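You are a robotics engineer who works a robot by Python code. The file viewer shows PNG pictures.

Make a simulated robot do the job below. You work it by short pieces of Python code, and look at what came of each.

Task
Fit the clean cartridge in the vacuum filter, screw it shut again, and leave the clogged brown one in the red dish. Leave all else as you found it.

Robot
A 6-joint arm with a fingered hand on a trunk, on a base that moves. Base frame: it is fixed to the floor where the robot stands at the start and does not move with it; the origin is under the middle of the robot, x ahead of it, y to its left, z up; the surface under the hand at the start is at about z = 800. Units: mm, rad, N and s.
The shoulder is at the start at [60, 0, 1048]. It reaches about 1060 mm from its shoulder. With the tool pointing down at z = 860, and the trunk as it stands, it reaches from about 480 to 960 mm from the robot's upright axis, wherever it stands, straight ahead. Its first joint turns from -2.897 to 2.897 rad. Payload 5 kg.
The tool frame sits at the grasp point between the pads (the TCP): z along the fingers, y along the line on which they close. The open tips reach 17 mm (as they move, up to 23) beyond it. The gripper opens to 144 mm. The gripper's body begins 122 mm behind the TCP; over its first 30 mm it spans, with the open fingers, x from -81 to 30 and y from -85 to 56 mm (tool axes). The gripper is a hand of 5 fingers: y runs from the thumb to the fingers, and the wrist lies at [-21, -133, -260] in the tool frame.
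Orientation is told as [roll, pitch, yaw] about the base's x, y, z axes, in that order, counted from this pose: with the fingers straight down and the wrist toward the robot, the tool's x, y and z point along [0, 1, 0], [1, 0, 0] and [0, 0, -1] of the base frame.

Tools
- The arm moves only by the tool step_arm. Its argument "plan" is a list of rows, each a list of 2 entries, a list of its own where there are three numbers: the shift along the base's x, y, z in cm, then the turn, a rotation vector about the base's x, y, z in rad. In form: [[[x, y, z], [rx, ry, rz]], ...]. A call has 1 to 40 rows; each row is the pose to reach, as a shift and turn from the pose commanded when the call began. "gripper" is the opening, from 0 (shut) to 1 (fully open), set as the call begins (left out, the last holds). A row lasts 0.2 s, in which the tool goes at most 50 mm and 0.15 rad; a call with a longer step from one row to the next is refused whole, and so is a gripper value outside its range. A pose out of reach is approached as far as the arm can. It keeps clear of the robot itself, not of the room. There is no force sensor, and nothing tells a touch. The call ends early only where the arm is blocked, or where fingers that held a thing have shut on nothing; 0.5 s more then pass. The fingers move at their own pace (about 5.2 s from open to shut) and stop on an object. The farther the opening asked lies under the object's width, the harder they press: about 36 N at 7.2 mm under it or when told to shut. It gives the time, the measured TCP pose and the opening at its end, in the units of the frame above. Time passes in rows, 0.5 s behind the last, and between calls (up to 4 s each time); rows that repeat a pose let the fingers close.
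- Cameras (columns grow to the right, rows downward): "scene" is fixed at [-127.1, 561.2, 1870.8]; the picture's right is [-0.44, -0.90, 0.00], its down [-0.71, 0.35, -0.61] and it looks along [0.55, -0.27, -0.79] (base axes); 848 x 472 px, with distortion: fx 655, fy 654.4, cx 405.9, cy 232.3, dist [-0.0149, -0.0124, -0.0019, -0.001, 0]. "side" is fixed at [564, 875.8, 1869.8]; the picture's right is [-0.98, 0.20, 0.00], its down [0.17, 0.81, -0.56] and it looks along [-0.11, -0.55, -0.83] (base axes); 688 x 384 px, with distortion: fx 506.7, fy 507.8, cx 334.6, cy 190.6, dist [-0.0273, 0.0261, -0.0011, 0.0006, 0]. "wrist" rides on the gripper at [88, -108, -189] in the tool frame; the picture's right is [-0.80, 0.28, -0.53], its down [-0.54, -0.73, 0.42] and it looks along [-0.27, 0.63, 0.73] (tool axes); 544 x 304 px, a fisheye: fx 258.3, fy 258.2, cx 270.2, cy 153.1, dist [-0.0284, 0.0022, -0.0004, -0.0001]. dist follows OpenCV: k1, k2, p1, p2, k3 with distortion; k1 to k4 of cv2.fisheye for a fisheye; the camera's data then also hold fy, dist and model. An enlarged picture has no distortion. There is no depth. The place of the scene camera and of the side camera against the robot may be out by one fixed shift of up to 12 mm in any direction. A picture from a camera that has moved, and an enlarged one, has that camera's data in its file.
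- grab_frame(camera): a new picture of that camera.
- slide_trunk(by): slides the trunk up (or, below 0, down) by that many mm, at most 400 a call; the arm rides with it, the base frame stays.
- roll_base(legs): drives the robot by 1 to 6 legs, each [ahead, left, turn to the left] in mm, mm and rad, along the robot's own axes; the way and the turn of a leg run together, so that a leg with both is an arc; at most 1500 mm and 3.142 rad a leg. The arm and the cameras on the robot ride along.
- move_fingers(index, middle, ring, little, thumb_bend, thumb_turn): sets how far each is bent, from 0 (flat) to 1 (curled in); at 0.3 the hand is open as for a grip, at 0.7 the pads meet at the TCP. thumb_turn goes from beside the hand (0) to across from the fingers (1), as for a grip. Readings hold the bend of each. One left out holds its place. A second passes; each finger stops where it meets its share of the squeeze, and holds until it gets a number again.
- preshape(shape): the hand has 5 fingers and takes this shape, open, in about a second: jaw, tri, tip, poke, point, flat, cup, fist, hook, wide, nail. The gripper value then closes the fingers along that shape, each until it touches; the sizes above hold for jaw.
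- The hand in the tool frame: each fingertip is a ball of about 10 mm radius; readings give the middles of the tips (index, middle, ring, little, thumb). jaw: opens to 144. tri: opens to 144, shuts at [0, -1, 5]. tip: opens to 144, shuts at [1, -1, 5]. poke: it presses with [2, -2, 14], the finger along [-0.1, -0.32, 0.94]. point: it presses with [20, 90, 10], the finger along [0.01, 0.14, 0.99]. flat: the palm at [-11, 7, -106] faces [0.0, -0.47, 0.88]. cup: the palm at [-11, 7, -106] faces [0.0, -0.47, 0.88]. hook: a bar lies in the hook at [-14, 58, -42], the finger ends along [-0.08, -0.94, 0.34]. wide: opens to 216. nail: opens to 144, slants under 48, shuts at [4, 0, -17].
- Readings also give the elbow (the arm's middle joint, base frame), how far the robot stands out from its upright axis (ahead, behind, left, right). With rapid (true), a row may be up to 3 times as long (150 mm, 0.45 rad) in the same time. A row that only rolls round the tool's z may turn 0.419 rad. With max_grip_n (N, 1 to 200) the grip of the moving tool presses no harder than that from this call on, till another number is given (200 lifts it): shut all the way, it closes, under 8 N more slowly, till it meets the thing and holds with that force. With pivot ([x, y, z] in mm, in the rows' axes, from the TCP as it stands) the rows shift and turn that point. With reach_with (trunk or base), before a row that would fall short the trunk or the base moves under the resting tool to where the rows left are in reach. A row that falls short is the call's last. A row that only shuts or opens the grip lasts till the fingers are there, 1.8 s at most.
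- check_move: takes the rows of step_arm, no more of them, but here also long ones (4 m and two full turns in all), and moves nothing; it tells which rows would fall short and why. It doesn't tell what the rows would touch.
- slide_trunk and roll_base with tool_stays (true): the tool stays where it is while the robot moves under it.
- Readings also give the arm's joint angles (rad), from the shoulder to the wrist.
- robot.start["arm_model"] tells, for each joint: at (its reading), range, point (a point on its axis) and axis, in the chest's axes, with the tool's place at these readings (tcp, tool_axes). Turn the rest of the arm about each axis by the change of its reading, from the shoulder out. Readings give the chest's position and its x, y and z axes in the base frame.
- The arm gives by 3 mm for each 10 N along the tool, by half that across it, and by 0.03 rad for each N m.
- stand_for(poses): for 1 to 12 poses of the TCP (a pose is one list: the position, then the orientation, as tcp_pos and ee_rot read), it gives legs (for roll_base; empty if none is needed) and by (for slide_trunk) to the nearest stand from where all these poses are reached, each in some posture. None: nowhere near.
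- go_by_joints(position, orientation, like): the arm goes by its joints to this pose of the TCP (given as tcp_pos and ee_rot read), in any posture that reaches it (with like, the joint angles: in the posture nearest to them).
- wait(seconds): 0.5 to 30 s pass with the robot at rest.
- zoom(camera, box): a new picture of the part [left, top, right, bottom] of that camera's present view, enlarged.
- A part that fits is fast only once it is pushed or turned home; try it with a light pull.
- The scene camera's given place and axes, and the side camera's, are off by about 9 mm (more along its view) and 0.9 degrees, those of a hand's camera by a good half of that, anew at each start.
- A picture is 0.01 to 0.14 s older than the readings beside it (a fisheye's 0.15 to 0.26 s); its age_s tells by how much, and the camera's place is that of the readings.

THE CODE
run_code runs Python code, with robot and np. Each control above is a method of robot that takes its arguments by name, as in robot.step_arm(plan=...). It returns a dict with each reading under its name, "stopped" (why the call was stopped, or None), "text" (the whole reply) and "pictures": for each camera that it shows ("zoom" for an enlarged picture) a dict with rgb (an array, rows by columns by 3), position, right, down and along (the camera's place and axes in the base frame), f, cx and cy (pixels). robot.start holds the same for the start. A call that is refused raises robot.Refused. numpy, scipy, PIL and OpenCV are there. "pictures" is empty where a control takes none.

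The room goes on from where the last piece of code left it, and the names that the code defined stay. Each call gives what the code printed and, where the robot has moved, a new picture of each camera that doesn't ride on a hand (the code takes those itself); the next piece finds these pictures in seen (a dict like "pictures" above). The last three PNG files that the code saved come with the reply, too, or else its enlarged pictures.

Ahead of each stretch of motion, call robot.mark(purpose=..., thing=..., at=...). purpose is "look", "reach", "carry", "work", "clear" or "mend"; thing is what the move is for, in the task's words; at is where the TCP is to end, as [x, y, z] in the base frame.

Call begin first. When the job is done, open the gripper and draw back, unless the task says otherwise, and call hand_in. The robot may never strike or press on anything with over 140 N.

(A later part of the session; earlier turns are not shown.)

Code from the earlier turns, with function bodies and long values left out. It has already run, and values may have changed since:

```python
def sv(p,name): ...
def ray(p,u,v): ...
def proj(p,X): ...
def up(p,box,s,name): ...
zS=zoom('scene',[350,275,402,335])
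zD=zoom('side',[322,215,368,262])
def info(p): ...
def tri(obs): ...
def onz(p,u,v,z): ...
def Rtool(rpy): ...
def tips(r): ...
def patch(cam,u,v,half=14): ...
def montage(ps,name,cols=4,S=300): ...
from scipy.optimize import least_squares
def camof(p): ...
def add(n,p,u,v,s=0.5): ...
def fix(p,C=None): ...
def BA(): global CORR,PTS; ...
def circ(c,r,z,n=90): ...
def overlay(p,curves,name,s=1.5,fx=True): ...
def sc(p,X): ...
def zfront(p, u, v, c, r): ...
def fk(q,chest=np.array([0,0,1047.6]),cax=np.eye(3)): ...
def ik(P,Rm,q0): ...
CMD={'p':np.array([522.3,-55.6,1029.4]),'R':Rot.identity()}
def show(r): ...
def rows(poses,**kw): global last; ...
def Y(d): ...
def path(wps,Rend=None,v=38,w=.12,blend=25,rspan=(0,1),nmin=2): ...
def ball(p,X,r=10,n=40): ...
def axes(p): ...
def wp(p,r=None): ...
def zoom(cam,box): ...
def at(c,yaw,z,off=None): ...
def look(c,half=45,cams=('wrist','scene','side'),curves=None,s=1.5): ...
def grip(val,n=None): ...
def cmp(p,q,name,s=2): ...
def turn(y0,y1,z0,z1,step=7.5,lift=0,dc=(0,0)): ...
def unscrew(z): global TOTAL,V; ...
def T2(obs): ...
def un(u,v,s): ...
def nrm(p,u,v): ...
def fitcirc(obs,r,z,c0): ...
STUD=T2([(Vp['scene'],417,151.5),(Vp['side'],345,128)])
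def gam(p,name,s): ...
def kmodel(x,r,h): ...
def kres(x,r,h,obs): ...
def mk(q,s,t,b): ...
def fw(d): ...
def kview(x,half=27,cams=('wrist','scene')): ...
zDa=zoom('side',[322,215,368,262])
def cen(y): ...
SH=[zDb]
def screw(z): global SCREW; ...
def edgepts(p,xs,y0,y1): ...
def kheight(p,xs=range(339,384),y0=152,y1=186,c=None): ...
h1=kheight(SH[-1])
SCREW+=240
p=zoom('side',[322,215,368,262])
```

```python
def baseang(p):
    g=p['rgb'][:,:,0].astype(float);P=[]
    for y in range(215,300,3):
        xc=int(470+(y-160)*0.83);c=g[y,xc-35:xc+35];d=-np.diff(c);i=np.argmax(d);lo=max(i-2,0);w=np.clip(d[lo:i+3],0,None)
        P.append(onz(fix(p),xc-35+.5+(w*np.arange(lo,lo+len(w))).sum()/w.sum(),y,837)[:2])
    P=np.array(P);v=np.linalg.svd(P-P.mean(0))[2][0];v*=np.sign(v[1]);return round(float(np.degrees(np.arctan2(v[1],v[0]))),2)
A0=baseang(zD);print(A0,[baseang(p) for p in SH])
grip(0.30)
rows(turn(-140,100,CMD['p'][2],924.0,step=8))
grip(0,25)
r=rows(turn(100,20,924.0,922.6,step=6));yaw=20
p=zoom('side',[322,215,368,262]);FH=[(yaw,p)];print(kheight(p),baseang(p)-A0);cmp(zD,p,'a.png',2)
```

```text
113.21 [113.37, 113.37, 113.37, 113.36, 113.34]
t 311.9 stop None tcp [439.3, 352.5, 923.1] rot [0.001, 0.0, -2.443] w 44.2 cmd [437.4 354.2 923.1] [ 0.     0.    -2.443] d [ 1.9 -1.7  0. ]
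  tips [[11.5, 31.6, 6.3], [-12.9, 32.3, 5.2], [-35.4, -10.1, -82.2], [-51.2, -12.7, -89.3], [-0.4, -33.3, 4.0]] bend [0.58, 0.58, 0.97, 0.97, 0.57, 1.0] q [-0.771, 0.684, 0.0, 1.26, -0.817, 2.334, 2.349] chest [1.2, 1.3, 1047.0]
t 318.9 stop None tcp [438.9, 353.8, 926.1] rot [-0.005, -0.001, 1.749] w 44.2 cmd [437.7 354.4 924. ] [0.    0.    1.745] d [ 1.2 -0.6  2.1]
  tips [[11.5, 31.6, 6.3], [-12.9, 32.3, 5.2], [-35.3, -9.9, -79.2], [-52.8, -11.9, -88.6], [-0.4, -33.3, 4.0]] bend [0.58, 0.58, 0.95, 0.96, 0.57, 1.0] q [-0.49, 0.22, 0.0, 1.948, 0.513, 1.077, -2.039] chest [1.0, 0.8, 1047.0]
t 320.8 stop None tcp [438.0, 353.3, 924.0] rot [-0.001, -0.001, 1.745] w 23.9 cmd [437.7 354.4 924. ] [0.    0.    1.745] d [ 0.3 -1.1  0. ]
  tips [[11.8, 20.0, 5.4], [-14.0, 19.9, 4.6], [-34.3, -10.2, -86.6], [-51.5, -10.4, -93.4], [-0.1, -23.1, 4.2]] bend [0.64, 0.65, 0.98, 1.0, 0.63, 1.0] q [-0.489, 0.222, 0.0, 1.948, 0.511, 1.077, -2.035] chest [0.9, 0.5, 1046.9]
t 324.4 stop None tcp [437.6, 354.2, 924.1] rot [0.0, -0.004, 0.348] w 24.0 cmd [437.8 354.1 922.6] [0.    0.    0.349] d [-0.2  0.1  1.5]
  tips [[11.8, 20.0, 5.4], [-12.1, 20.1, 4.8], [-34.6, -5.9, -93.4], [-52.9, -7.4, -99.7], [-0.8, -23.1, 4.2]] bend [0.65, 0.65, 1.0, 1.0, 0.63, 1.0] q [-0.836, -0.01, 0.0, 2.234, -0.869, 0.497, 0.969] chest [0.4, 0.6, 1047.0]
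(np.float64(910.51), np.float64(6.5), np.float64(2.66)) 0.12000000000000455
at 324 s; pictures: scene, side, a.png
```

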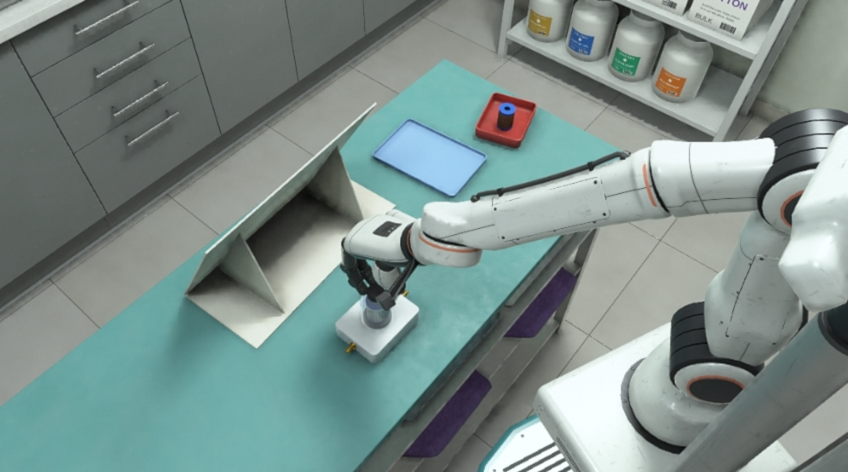

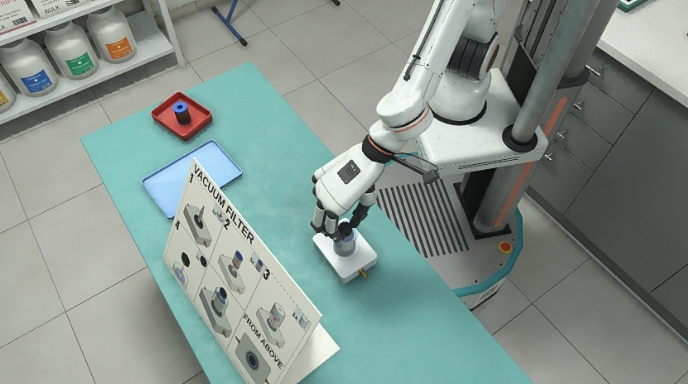

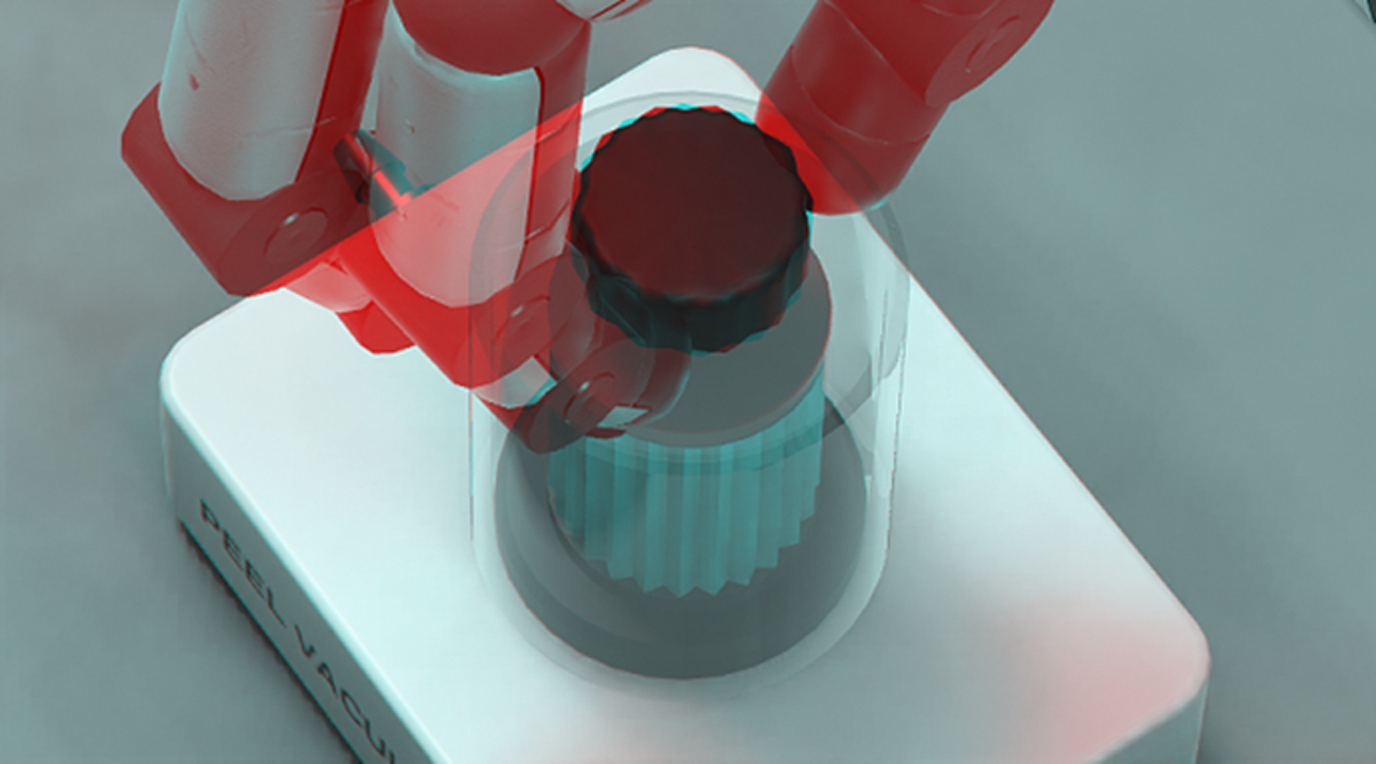

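```python
ph=kheight(FH[-1][1],xs=range(348,390))[1]
for k in range(5):
    y1=yaw-12
    r=rows([(at(cen(y),y,922.5),Y(y)) for y in (yaw-4,yaw-9,y1)]);yaw=y1
    p=zoom('side',[322,215,368,262]);FH.append((yaw,p));h=kheight(p,xs=range(345,388));b=baseang(p)-A0
    adv=(ph-h[1]+5)%30-5;ph=h[1];print('>>> yaw',yaw,h,'advance',round(adv,1),'base',round(b,2))
    if abs(b)>0.7 or adv<6: break
cmp(zD,p,'a.png',2)
```

```text
t 325.5 stop None tcp [437.6, 354.1, 924.1] rot [0.005, -0.002, 0.142] w 24.0 cmd [437.7 354.1 922.5] [0.   0.   0.14] d [-0.1 -0.   1.6]
  tips [[11.8, 20.0, 5.4], [-12.1, 20.1, 4.8], [-34.6, -5.9, -93.4], [-52.9, -7.4, -99.7], [-0.4, -22.8, 4.8]] bend [0.65, 0.65, 1.0, 1.0, 0.63, 1.0] q [-0.897, 0.021, 0.0, 2.197, -1.014, 0.679, 1.222] chest [-0.6, 0.7, 1047.3]
>>> yaw 8 (np.float64(910.55), np.float64(23.7), np.float64(0.4)) advance 12.6 base 0.13
t 326.5 stop None tcp [437.8, 354.2, 924.4] rot [0.002, 0.002, -0.07] w 22.4 cmd [437.7 354.1 922.5] [ 0.    0.   -0.07] d [0.1 0.1 1.9]
  tips [[13.9, 18.9, 4.8], [-13.3, 19.8, 5.5], [-34.6, -5.9, -93.4], [-52.9, -7.4, -99.7], [-0.4, -22.8, 4.8]] bend [0.65, 0.65, 1.0, 1.0, 0.63, 1.0] q [-0.949, 0.072, 0.0, 2.136, -1.073, 0.876, 1.374] chest [-0.7, 0.7, 1047.3]
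>>> yaw -4 (np.float64(910.48), np.float64(10.9), np.float64(0.27)) advance 12.8 base 0.14
t 327.5 stop None tcp [437.5, 354.3, 924.5] rot [0.001, -0.002, -0.282] w 22.4 cmd [437.7 354.1 922.5] [ 0.     0.    -0.279] d [-0.2  0.2  2. ]
  tips [[12.8, 20.3, 5.6], [-13.3, 19.8, 5.5], [-34.6, -5.9, -93.4], [-52.9, -7.4, -99.7], [-0.4, -22.8, 4.8]] bend [0.65, 0.65, 1.0, 1.0, 0.63, 1.0] q [-0.99, 0.131, 0.0, 2.066, -1.105, 1.063, 1.494] chest [-0.5, 0.9, 1047.3]
>>> yaw -16 (np.float64(910.45), np.float64(29.5), np.float64(0.35)) advance 11.4 base 0.17
t 328.4 stop None tcp [437.7, 354.5, 924.5] rot [-0.001, 0.003, -0.489] w 22.4 cmd [437.6 354.1 922.5] [ 0.     0.    -0.489] d [0.1 0.4 2. ]
  tips [[12.8, 20.3, 5.6], [-13.3, 19.8, 5.5], [-34.6, -5.9, -93.4], [-52.9, -7.4, -99.7], [-0.4, -22.8, 4.8]] bend [0.65, 0.65, 1.0, 1.0, 0.63, 1.0] q [-1.007, 0.199, 0.0, 1.977, -1.101, 1.244, 1.571] chest [-0.5, 1.2, 1047.3]
>>> yaw -28 (np.float64(910.44), np.float64(17.7), np.float64(0.29)) advance 11.8 base 0.15
t 329.2 stop None tcp [437.9, 354.6, 924.9] rot [0.007, -0.005, -0.695] w 22.4 cmd [437.6 354.2 922.5] [ 0.     0.    -0.698] d [0.3 0.4 2.4]
  tips [[12.8, 20.3, 5.6], [-13.3, 19.8, 5.5], [-34.6, -5.9, -93.4], [-52.9, -7.4, -99.7], [-0.4, -22.8, 4.8]] bend [0.65, 0.65, 1.0, 1.0, 0.63, 1.0] q [-1.019, 0.267, 0.0, 1.89, -1.105, 1.407, 1.656] chest [-0.5, 1.1, 1047.3]
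>>> yaw -40 (np.float64(910.43), np.float64(6.1), np.float64(0.26)) advance 11.6 base 0.13
at 329 s; pictures: scene, side, a.png
```

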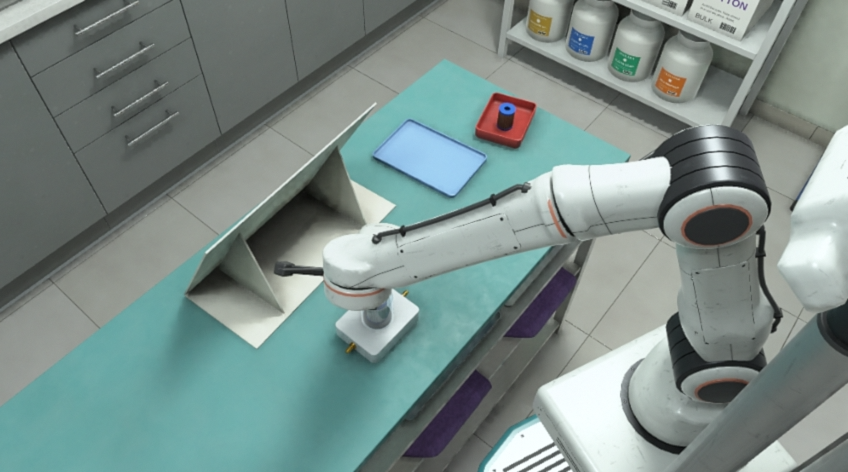

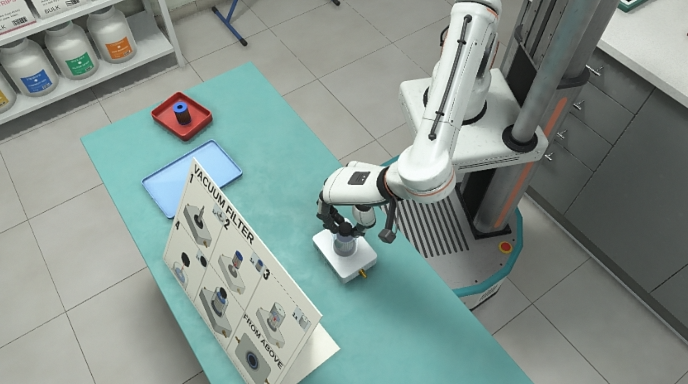

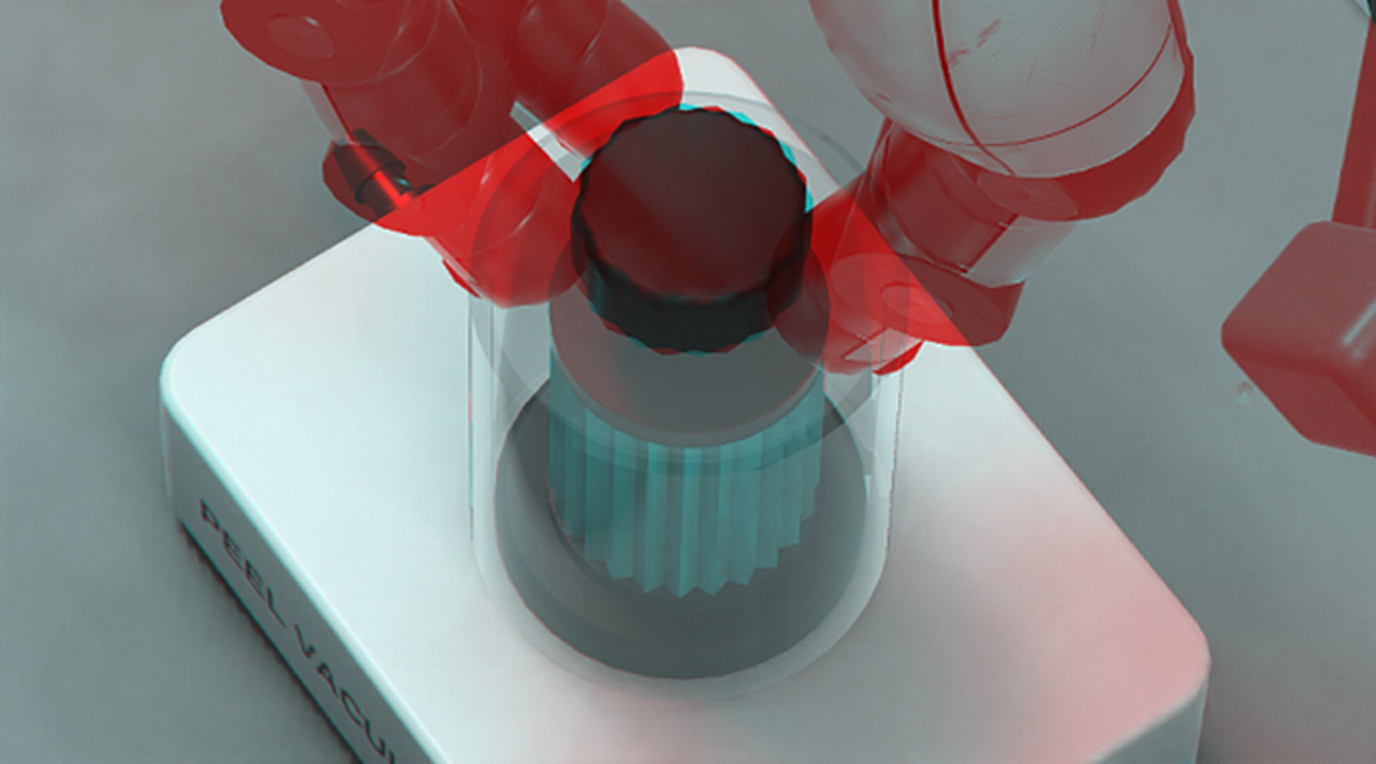

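```python
def barbang():
    p=zoom('scene',[325,315,390,375]);im=p['rgb'].astype(int);m=(im[:,:,0]-im[:,:,2]>35);v,u=np.nonzero(m)
    X=onz(fix(p),u.mean(),v.mean(),822);return float(np.degrees(np.arctan2(X[1]-STUD[1],X[0]-STUD[0])))
def wph():
    p=robot.zoom(camera='wrist',box=[215,160,315,260])['pictures']['zoom'];g=p['rgb'][:,:,1].astype(float)
    ys=np.arange(258,322);xs=[]
    for y in ys:
        d=np.diff(g[y,350:410]);i=np.argmax(d);lo=max(i-2,0);w=np.clip(d[lo:i+3],0,None);xs.append(350+(w*np.arange(lo,lo+len(w))).sum()/w.sum())
    return p,np.array(xs)
B0=barbang();wp0,x0=wph()
for k in range(4):
    y1=yaw-12
    r=rows([(at(cen(y),y,922.5),Y(y)) for y in (yaw-4,yaw-9,y1)]);yaw=y1
    b=barbang()-B0;wp1,x1=wph();e=np.std(x1-x0);print('>>> yaw',yaw,'base',round(b,2),'outline change',round(e,2))
    if abs(b)>0.8 or e>1.3: break
cmp(wp0,wp1,'a.png',2);cmp(zS,zoom('scene',[350,275,402,335]),'b.png',1.5)
```

```text
t 330.1 stop None tcp [437.9, 354.6, 924.8] rot [-0.001, 0.001, -0.904] w 22.5 cmd [437.6 354.2 922.5] [ 0.     0.    -0.908] d [0.3 0.4 2.3]
  tips [[12.8, 20.3, 5.6], [-13.3, 19.8, 5.5], [-34.6, -5.9, -93.4], [-52.9, -7.4, -99.7], [-0.4, -22.8, 4.8]] bend [0.65, 0.65, 1.0, 1.0, 0.63, 1.0] q [-1.012, 0.339, 0.0, 1.789, -1.091, 1.571, 1.71] chest [-0.4, 1.2, 1047.4]
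>>> yaw -52 base 0.0 outline change 0.31
t 331.0 stop None tcp [437.8, 354.6, 924.6] rot [0.004, -0.001, -1.115] w 22.6 cmd [437.5 354.2 922.5] [ 0.     0.    -1.117] d [0.3 0.4 2.1]
  tips [[12.8, 20.3, 5.6], [-13.3, 19.8, 5.5], [-34.6, -5.9, -93.4], [-52.9, -7.4, -99.7], [-0.2, -21.4, 4.2]] bend [0.65, 0.65, 1.0, 1.0, 0.63, 1.0] q [-0.998, 0.405, 0.0, 1.693, -1.077, 1.723, 1.775] chest [-0.4, 1.7, 1048.8]
>>> yaw -64 base -0.0 outline change 0.89
t 331.8 stop None tcp [438.0, 354.7, 924.6] rot [0.004, -0.001, -1.325] w 22.6 cmd [437.5 354.2 922.5] [ 0.     0.    -1.326] d [0.5 0.5 2.1]
  tips [[12.8, 20.3, 5.6], [-13.3, 19.8, 5.5], [-34.6, -5.9, -93.4], [-52.9, -7.4, -99.7], [0.1, -23.2, 3.9]] bend [0.65, 0.65, 1.0, 1.0, 0.63, 1.0] q [-0.976, 0.471, 0.0, 1.595, -1.065, 1.869, 1.833] chest [-0.3, 1.8, 1048.8]
>>> yaw -76 base -0.0 outline change 0.49
t 332.7 stop None tcp [438.1, 354.9, 924.6] rot [0.006, -0.003, -1.539] w 22.6 cmd [437.5 354.2 922.5] [ 0.     0.    -1.536] d [0.6 0.7 2.1]
  tips [[12.8, 20.3, 5.6], [-13.3, 19.8, 5.5], [-34.6, -5.9, -93.4], [-52.9, -7.4, -99.7], [0.1, -23.2, 3.9]] bend [0.65, 0.65, 1.0, 1.0, 0.63, 1.0] q [-0.946, 0.534, 0.0, 1.501, -1.049, 2.011, 1.897] chest [-0.1, 1.7, 1048.9]
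>>> yaw -88 base -0.01 outline change 0.34
at 333 s; pictures: scene, side, a.png, b.png
```

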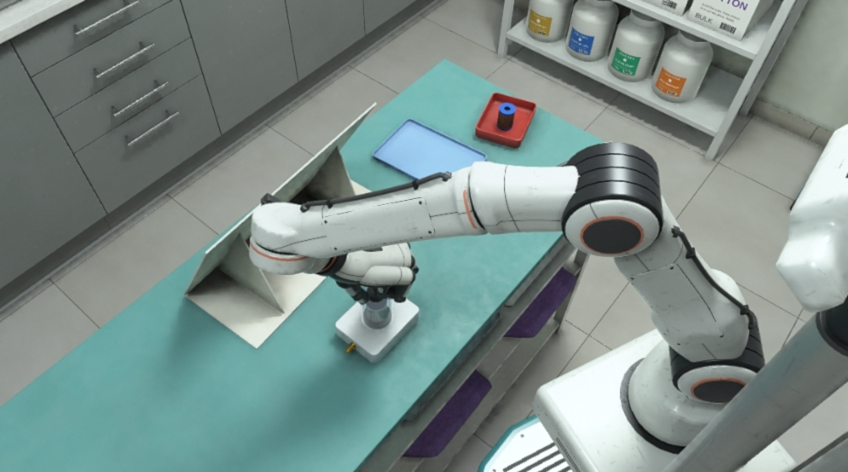

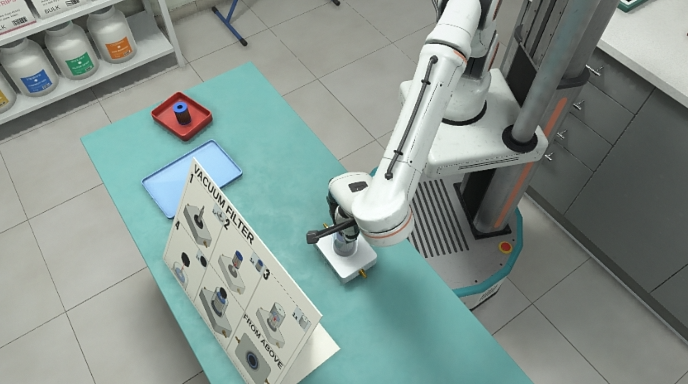

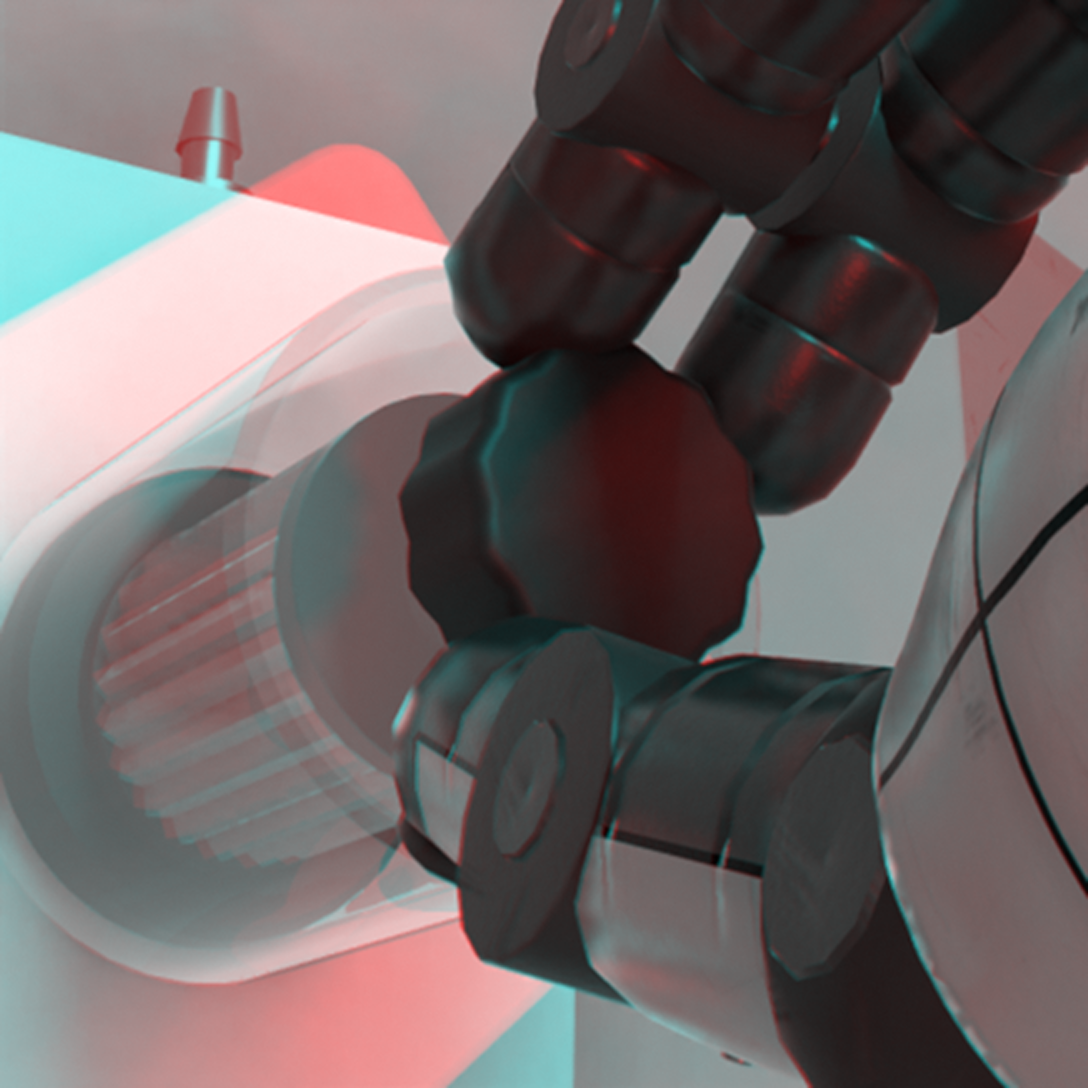

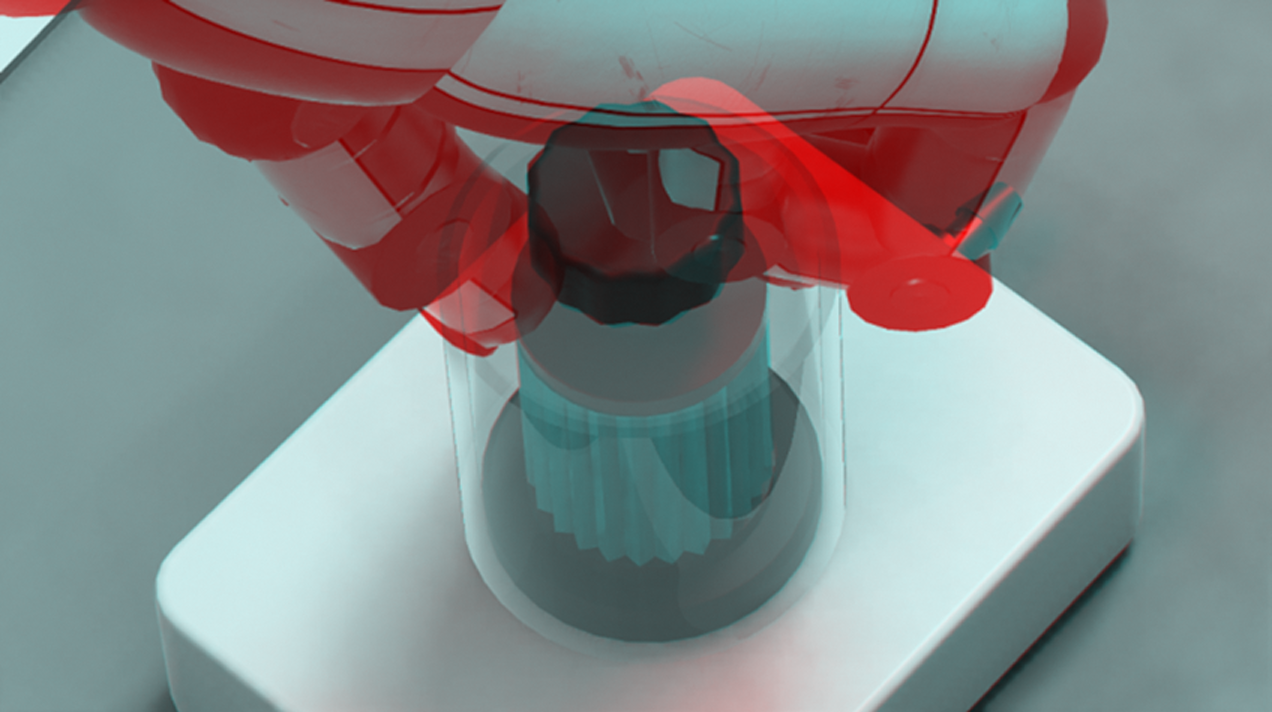

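```python
for k in range(4):
    y1=yaw-13
    r=rows([(at(cen(y),y,922.5),Y(y)) for y in (yaw-4,yaw-9.5,y1)]);yaw=y1
    b=barbang()-B0;wp1,x1=wph();e=np.std(x1-x0);print('>>> yaw',yaw,'base',round(b,2),'outline change',round(e,2))
    if abs(b)>0.8 or e>1.3: break
cmp(wp0,wp1,'a.png',2);cmp(zS,zoom('scene',[350,275,402,335]),'b.png',1.5);p=zoom('side',[322,215,368,262]);cmp(zD,p,'c.png',2);print(kheight(p))
```

```text
t 333.6 stop None tcp [438.4, 354.8, 924.6] rot [-0.001, -0.003, -1.761] w 22.6 cmd [437.4 354.2 922.5] [ 0.     0.    -1.763] d [1.  0.6 2.1]
  tips [[13.5, 19.2, 4.6], [-13.3, 19.8, 5.5], [-34.6, -5.9, -93.4], [-52.9, -7.4, -99.7], [0.1, -23.2, 3.9]] bend [0.65, 0.65, 1.0, 1.0, 0.63, 1.0] q [-0.906, 0.59, 0.0, 1.41, -1.023, 2.143, 1.967] chest [0.1, 1.8, 1048.9]
>>> yaw -101 base -0.0 outline change 0.77
t 334.6 stop None tcp [438.4, 353.7, 923.8] rot [0.005, -0.002, -1.989] w 22.7 cmd [437.4 354.2 922.5] [ 0.    0.   -1.99] d [ 1.  -0.5  1.3]
  tips [[13.5, 19.2, 4.6], [-13.3, 19.8, 5.5], [-34.6, -5.9, -93.4], [-52.9, -7.4, -99.7], [-1.2, -23.0, 3.7]] bend [0.66, 0.65, 1.0, 1.0, 0.63, 1.0] q [-0.866, 0.635, 0.0, 1.339, -0.983, 2.243, 2.07] chest [0.0, 1.7, 1048.8]
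>>> yaw -114 base -0.01 outline change 0.75
t 335.6 stop None tcp [438.6, 353.3, 924.0] rot [0.004, 0.002, -2.213] w 22.0 cmd [437.4 354.2 922.5] [ 0.     0.    -2.217] d [ 1.2 -0.9  1.5]
  tips [[13.5, 19.2, 4.6], [-12.1, 19.1, 6.6], [-34.6, -5.9, -93.4], [-52.9, -7.4, -99.7], [-2.2, -22.7, 3.5]] bend [0.66, 0.64, 1.0, 1.0, 0.63, 1.0] q [-0.82, 0.663, 0.0, 1.292, -0.915, 2.304, 2.196] chest [1.8, 2.2, 1049.0]
>>> yaw -127 base -0.0 outline change 1.58
(np.float64(916.13), np.float64(25.7), np.float64(13.07))
at 336 s; pictures: scene, side, a.png, b.png, c.png
```

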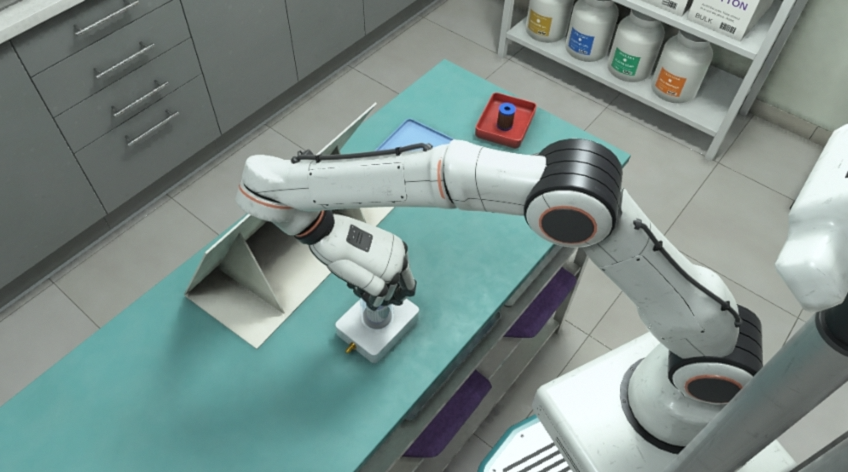

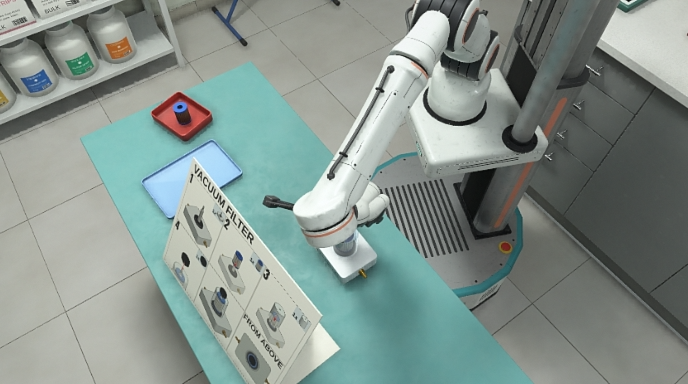

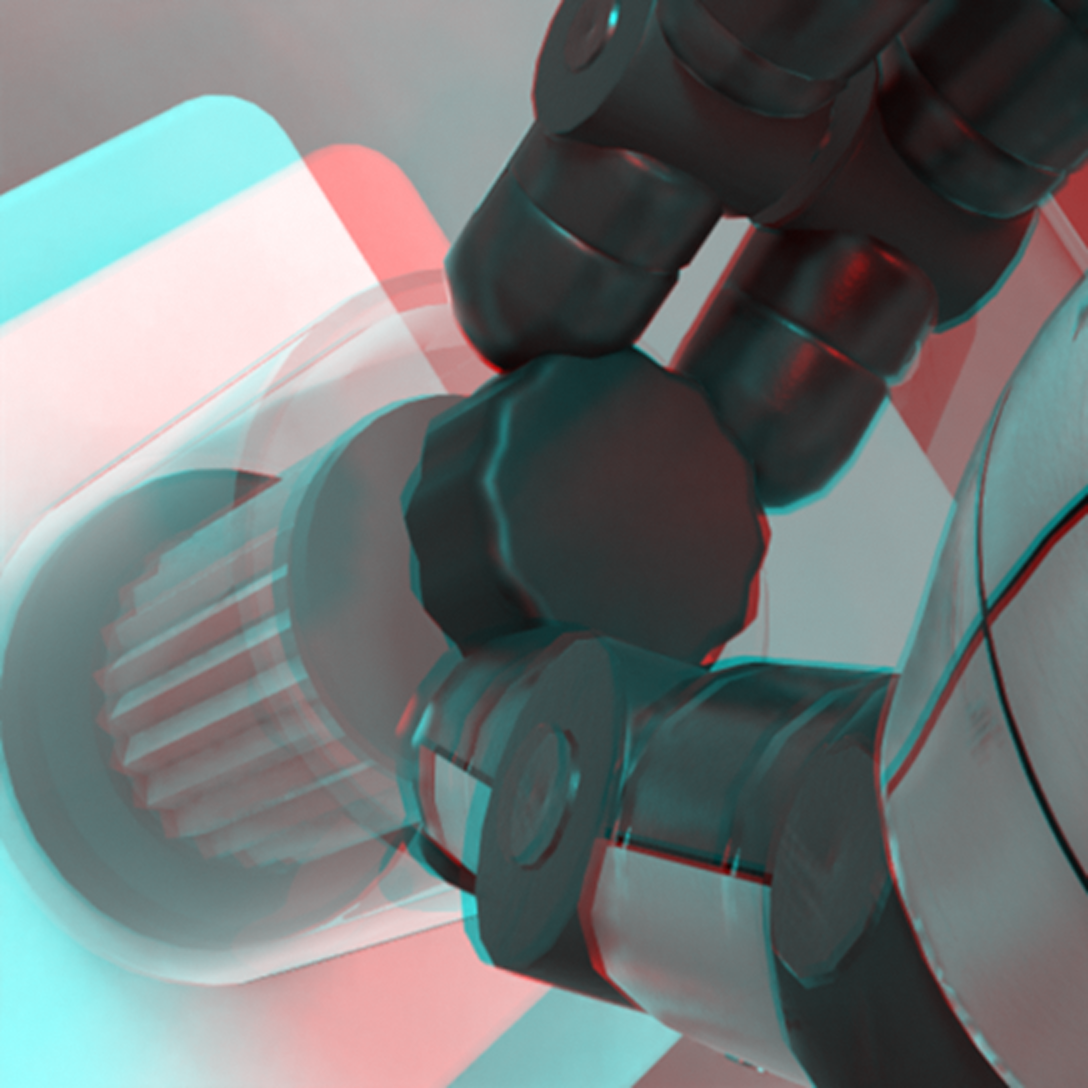

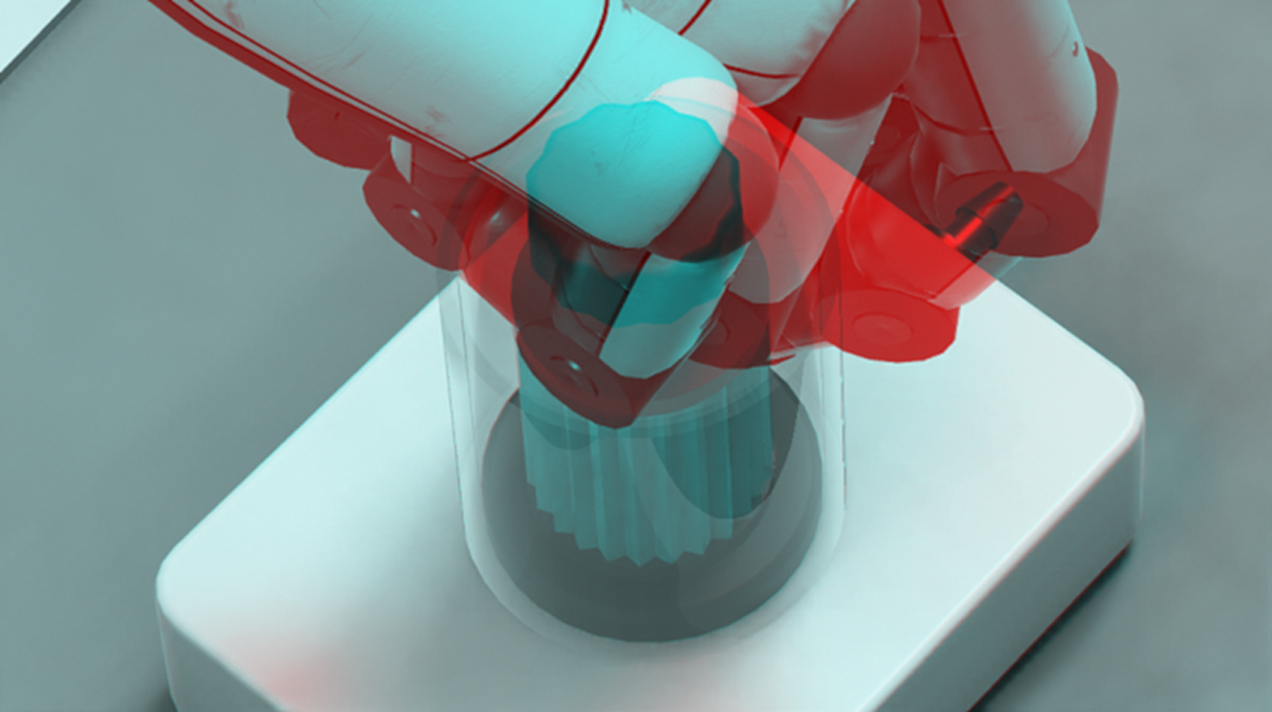

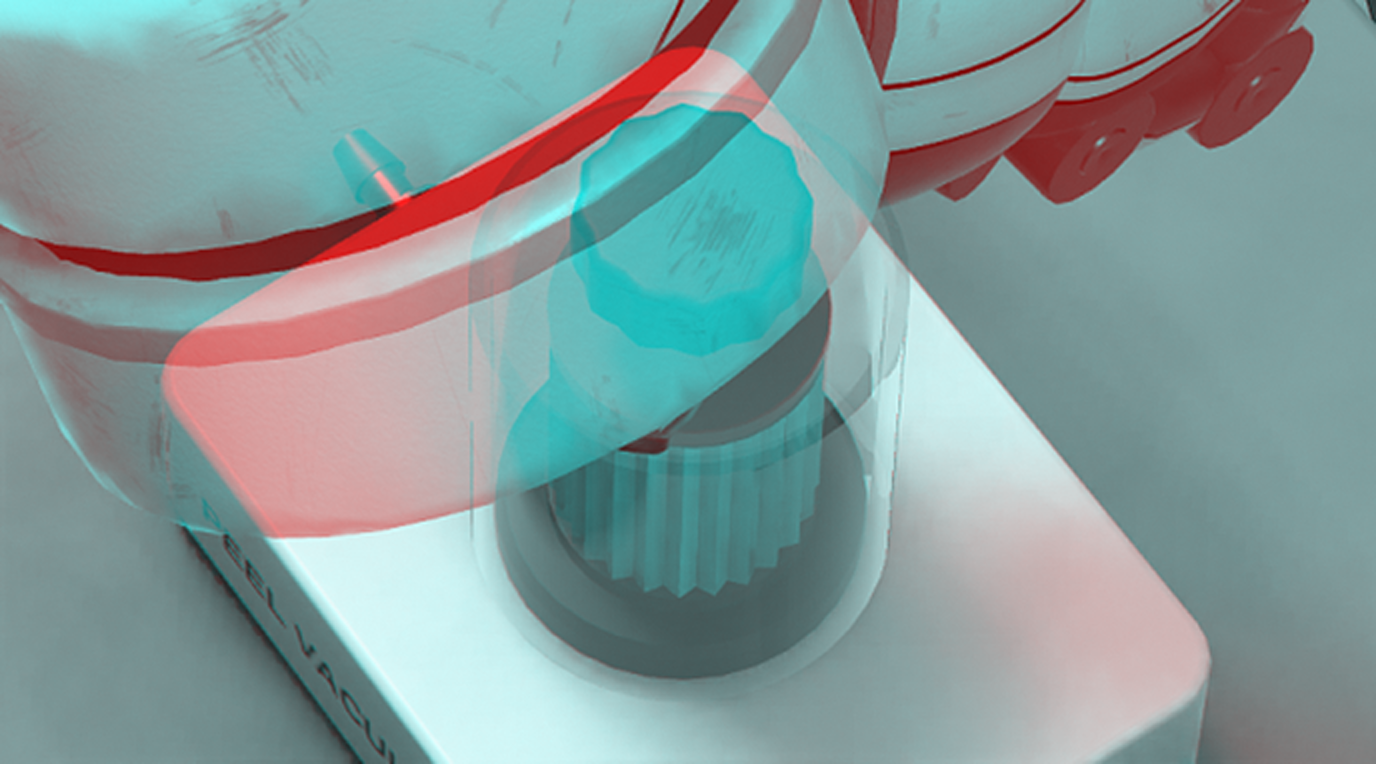

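```python
y1=yaw-11
r=rows([(at(cen(y),y,922.5),Y(y)) for y in (yaw-3,yaw-6,yaw-9,y1)]);yaw=y1
b=barbang()-B0;wp2,x2=wph();print('>>> yaw',yaw,'base',round(b,2))
cmp(wp0,wp2,'a.png',2);p=zoom('side',[322,215,368,262]);cmp(zD,p,'c.png',2);print(kheight(p))
```

```text
t 336.7 stop None tcp [439.0, 353.2, 923.6] rot [0.0, -0.002, -2.4] w 22.8 cmd [437.4 354.2 922.5] [ 0.     0.    -2.409] d [ 1.6 -1.   1.1]
  tips [[11.7, 18.9, 4.3], [-12.3, 20.3, 5.2], [-34.6, -5.9, -93.4], [-52.9, -7.4, -99.7], [-1.1, -23.1, 3.9]] bend [0.66, 0.64, 1.0, 1.0, 0.63, 1.0] q [-0.78, 0.681, 0.0, 1.262, -0.838, 2.335, 2.314] chest [2.0, 1.8, 1049.0]
>>> yaw -138 base -0.01
(np.float64(910.27), np.float64(3.2), np.float64(0.24))
at 337 s; pictures: scene, side, a.png, c.png
```

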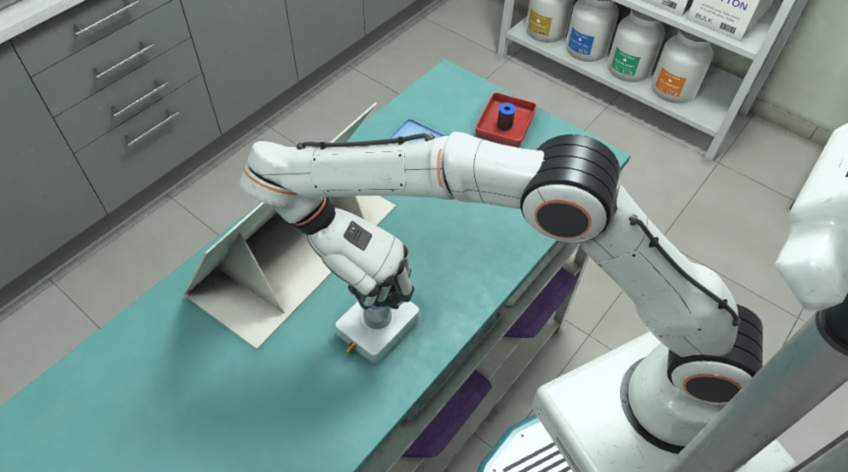

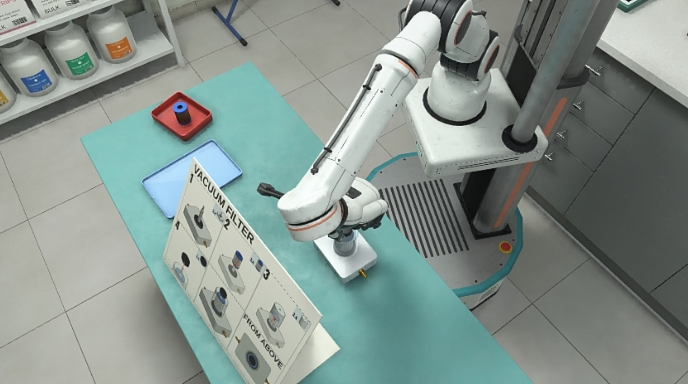

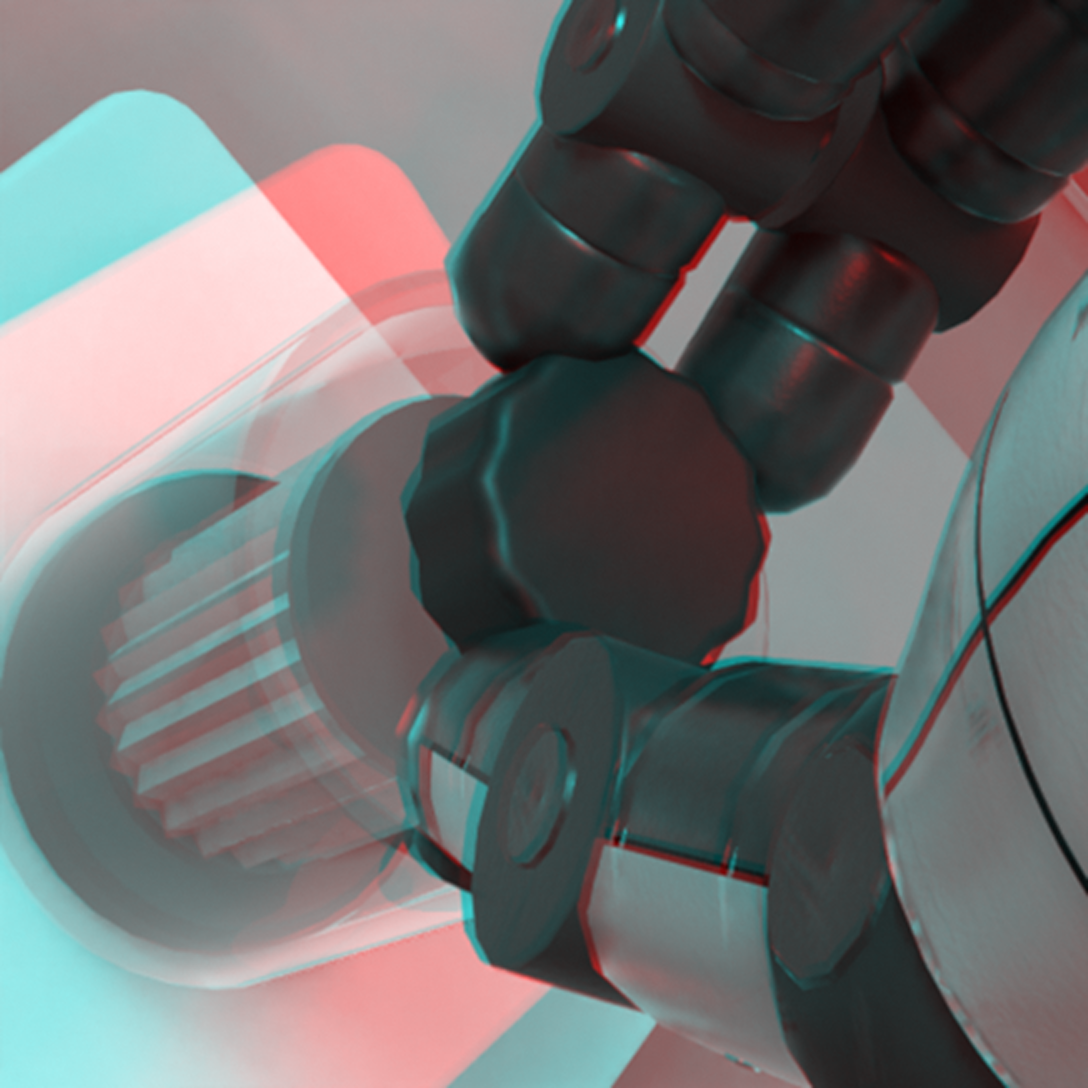

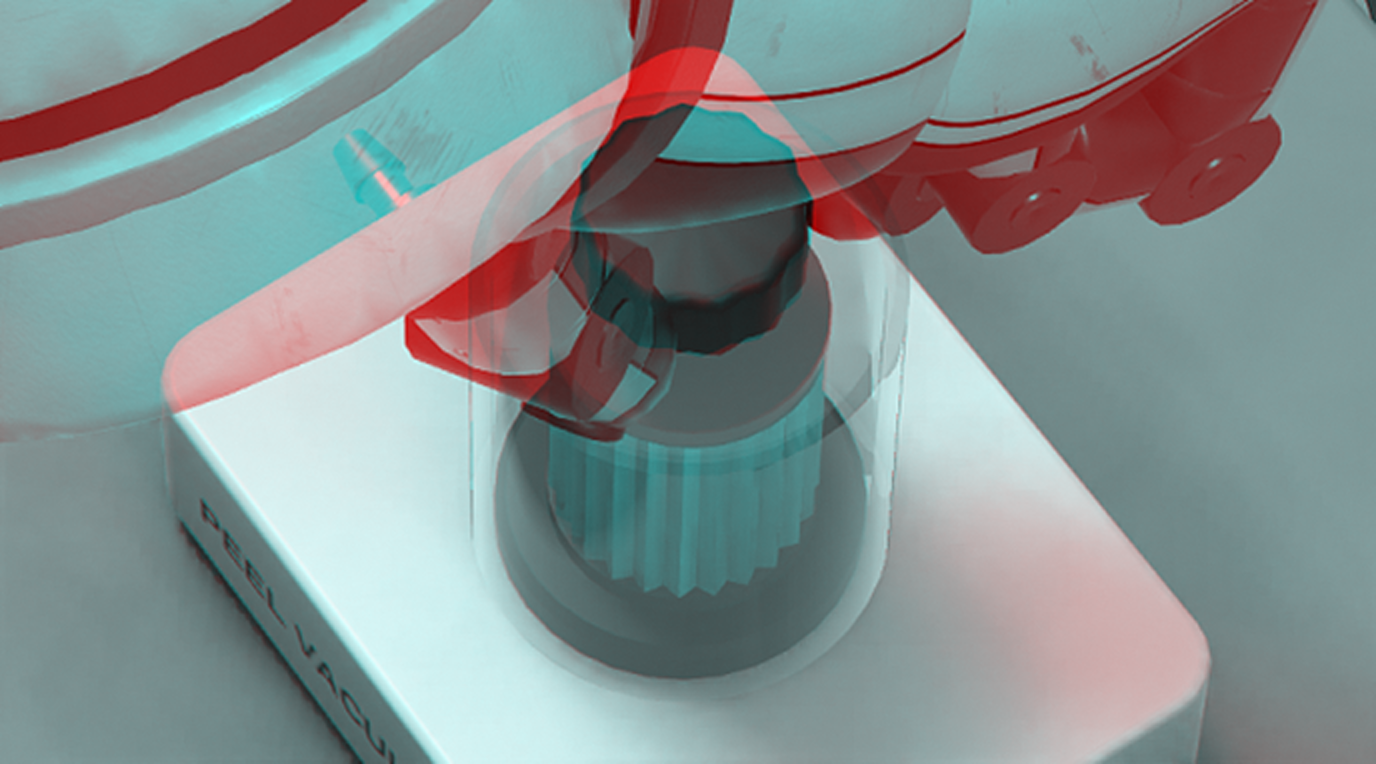

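```python
ph=3.2
for k in range(2):
    y1=yaw-11
    r=rows([(at(cen(y),y,922.5),Y(y)) for y in (yaw-3,yaw-6,yaw-9,y1)]);yaw=y1
    b=barbang()-B0;p=zoom('side',[322,215,368,262]);h=kheight(p,xs=range(335,384));adv=(ph-h[1]+5)%30-5;ph=h[1];print('>>> yaw',yaw,'base',round(b,2),h,'adv',adv)
    if abs(b)>0.8 or adv<5: break
wp3,x3=wph();cmp(wp0,wp3,'a.png',2);cmp(zD,p,'c.png',2)
```

```text
t 337.7 stop None tcp [439.2, 353.4, 923.5] rot [0.007, -0.002, -2.589] w 23.1 cmd [437.4 354.2 922.5] [ 0.     0.    -2.601] d [ 1.8 -0.8  1. ]
  tips [[11.7, 18.9, 4.3], [-12.7, 20.4, 6.4], [-34.6, -5.9, -93.4], [-52.9, -7.4, -99.7], [-2.1, -22.7, 3.2]] bend [0.65, 0.64, 1.0, 1.0, 0.63, 1.0] q [-0.744, 0.689, 0.0, 1.25, -0.745, 2.328, 2.468] chest [1.6, 1.6, 1048.4]
>>> yaw -149 base -0.0 (np.float64(910.24), np.float64(24.8), np.float64(0.29)) adv 8.399999999999999
t 338.9 stop None tcp [438.9, 353.2, 922.9] rot [0.006, -0.004, -2.779] w 23.1 cmd [437.4 354.2 922.5] [ 0.     0.    -2.793] d [ 1.5 -1.   0.4]
  tips [[11.7, 18.9, 4.3], [-12.7, 20.4, 6.4], [-34.6, -5.9, -93.4], [-52.9, -7.4, -99.7], [-1.6, -22.8, 3.0]] bend [0.65, 0.64, 1.0, 1.0, 0.63, 1.0] q [-0.703, 0.675, 0.0, 1.272, -0.618, 2.276, 2.644] chest [1.7, 1.6, 1048.4]
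>>> yaw -160 base -1.41 (np.float64(911.96), np.float64(19.5), np.float64(1.24)) adv 5.300000000000001
at 339 s; pictures: scene, side, a.png, c.png
```

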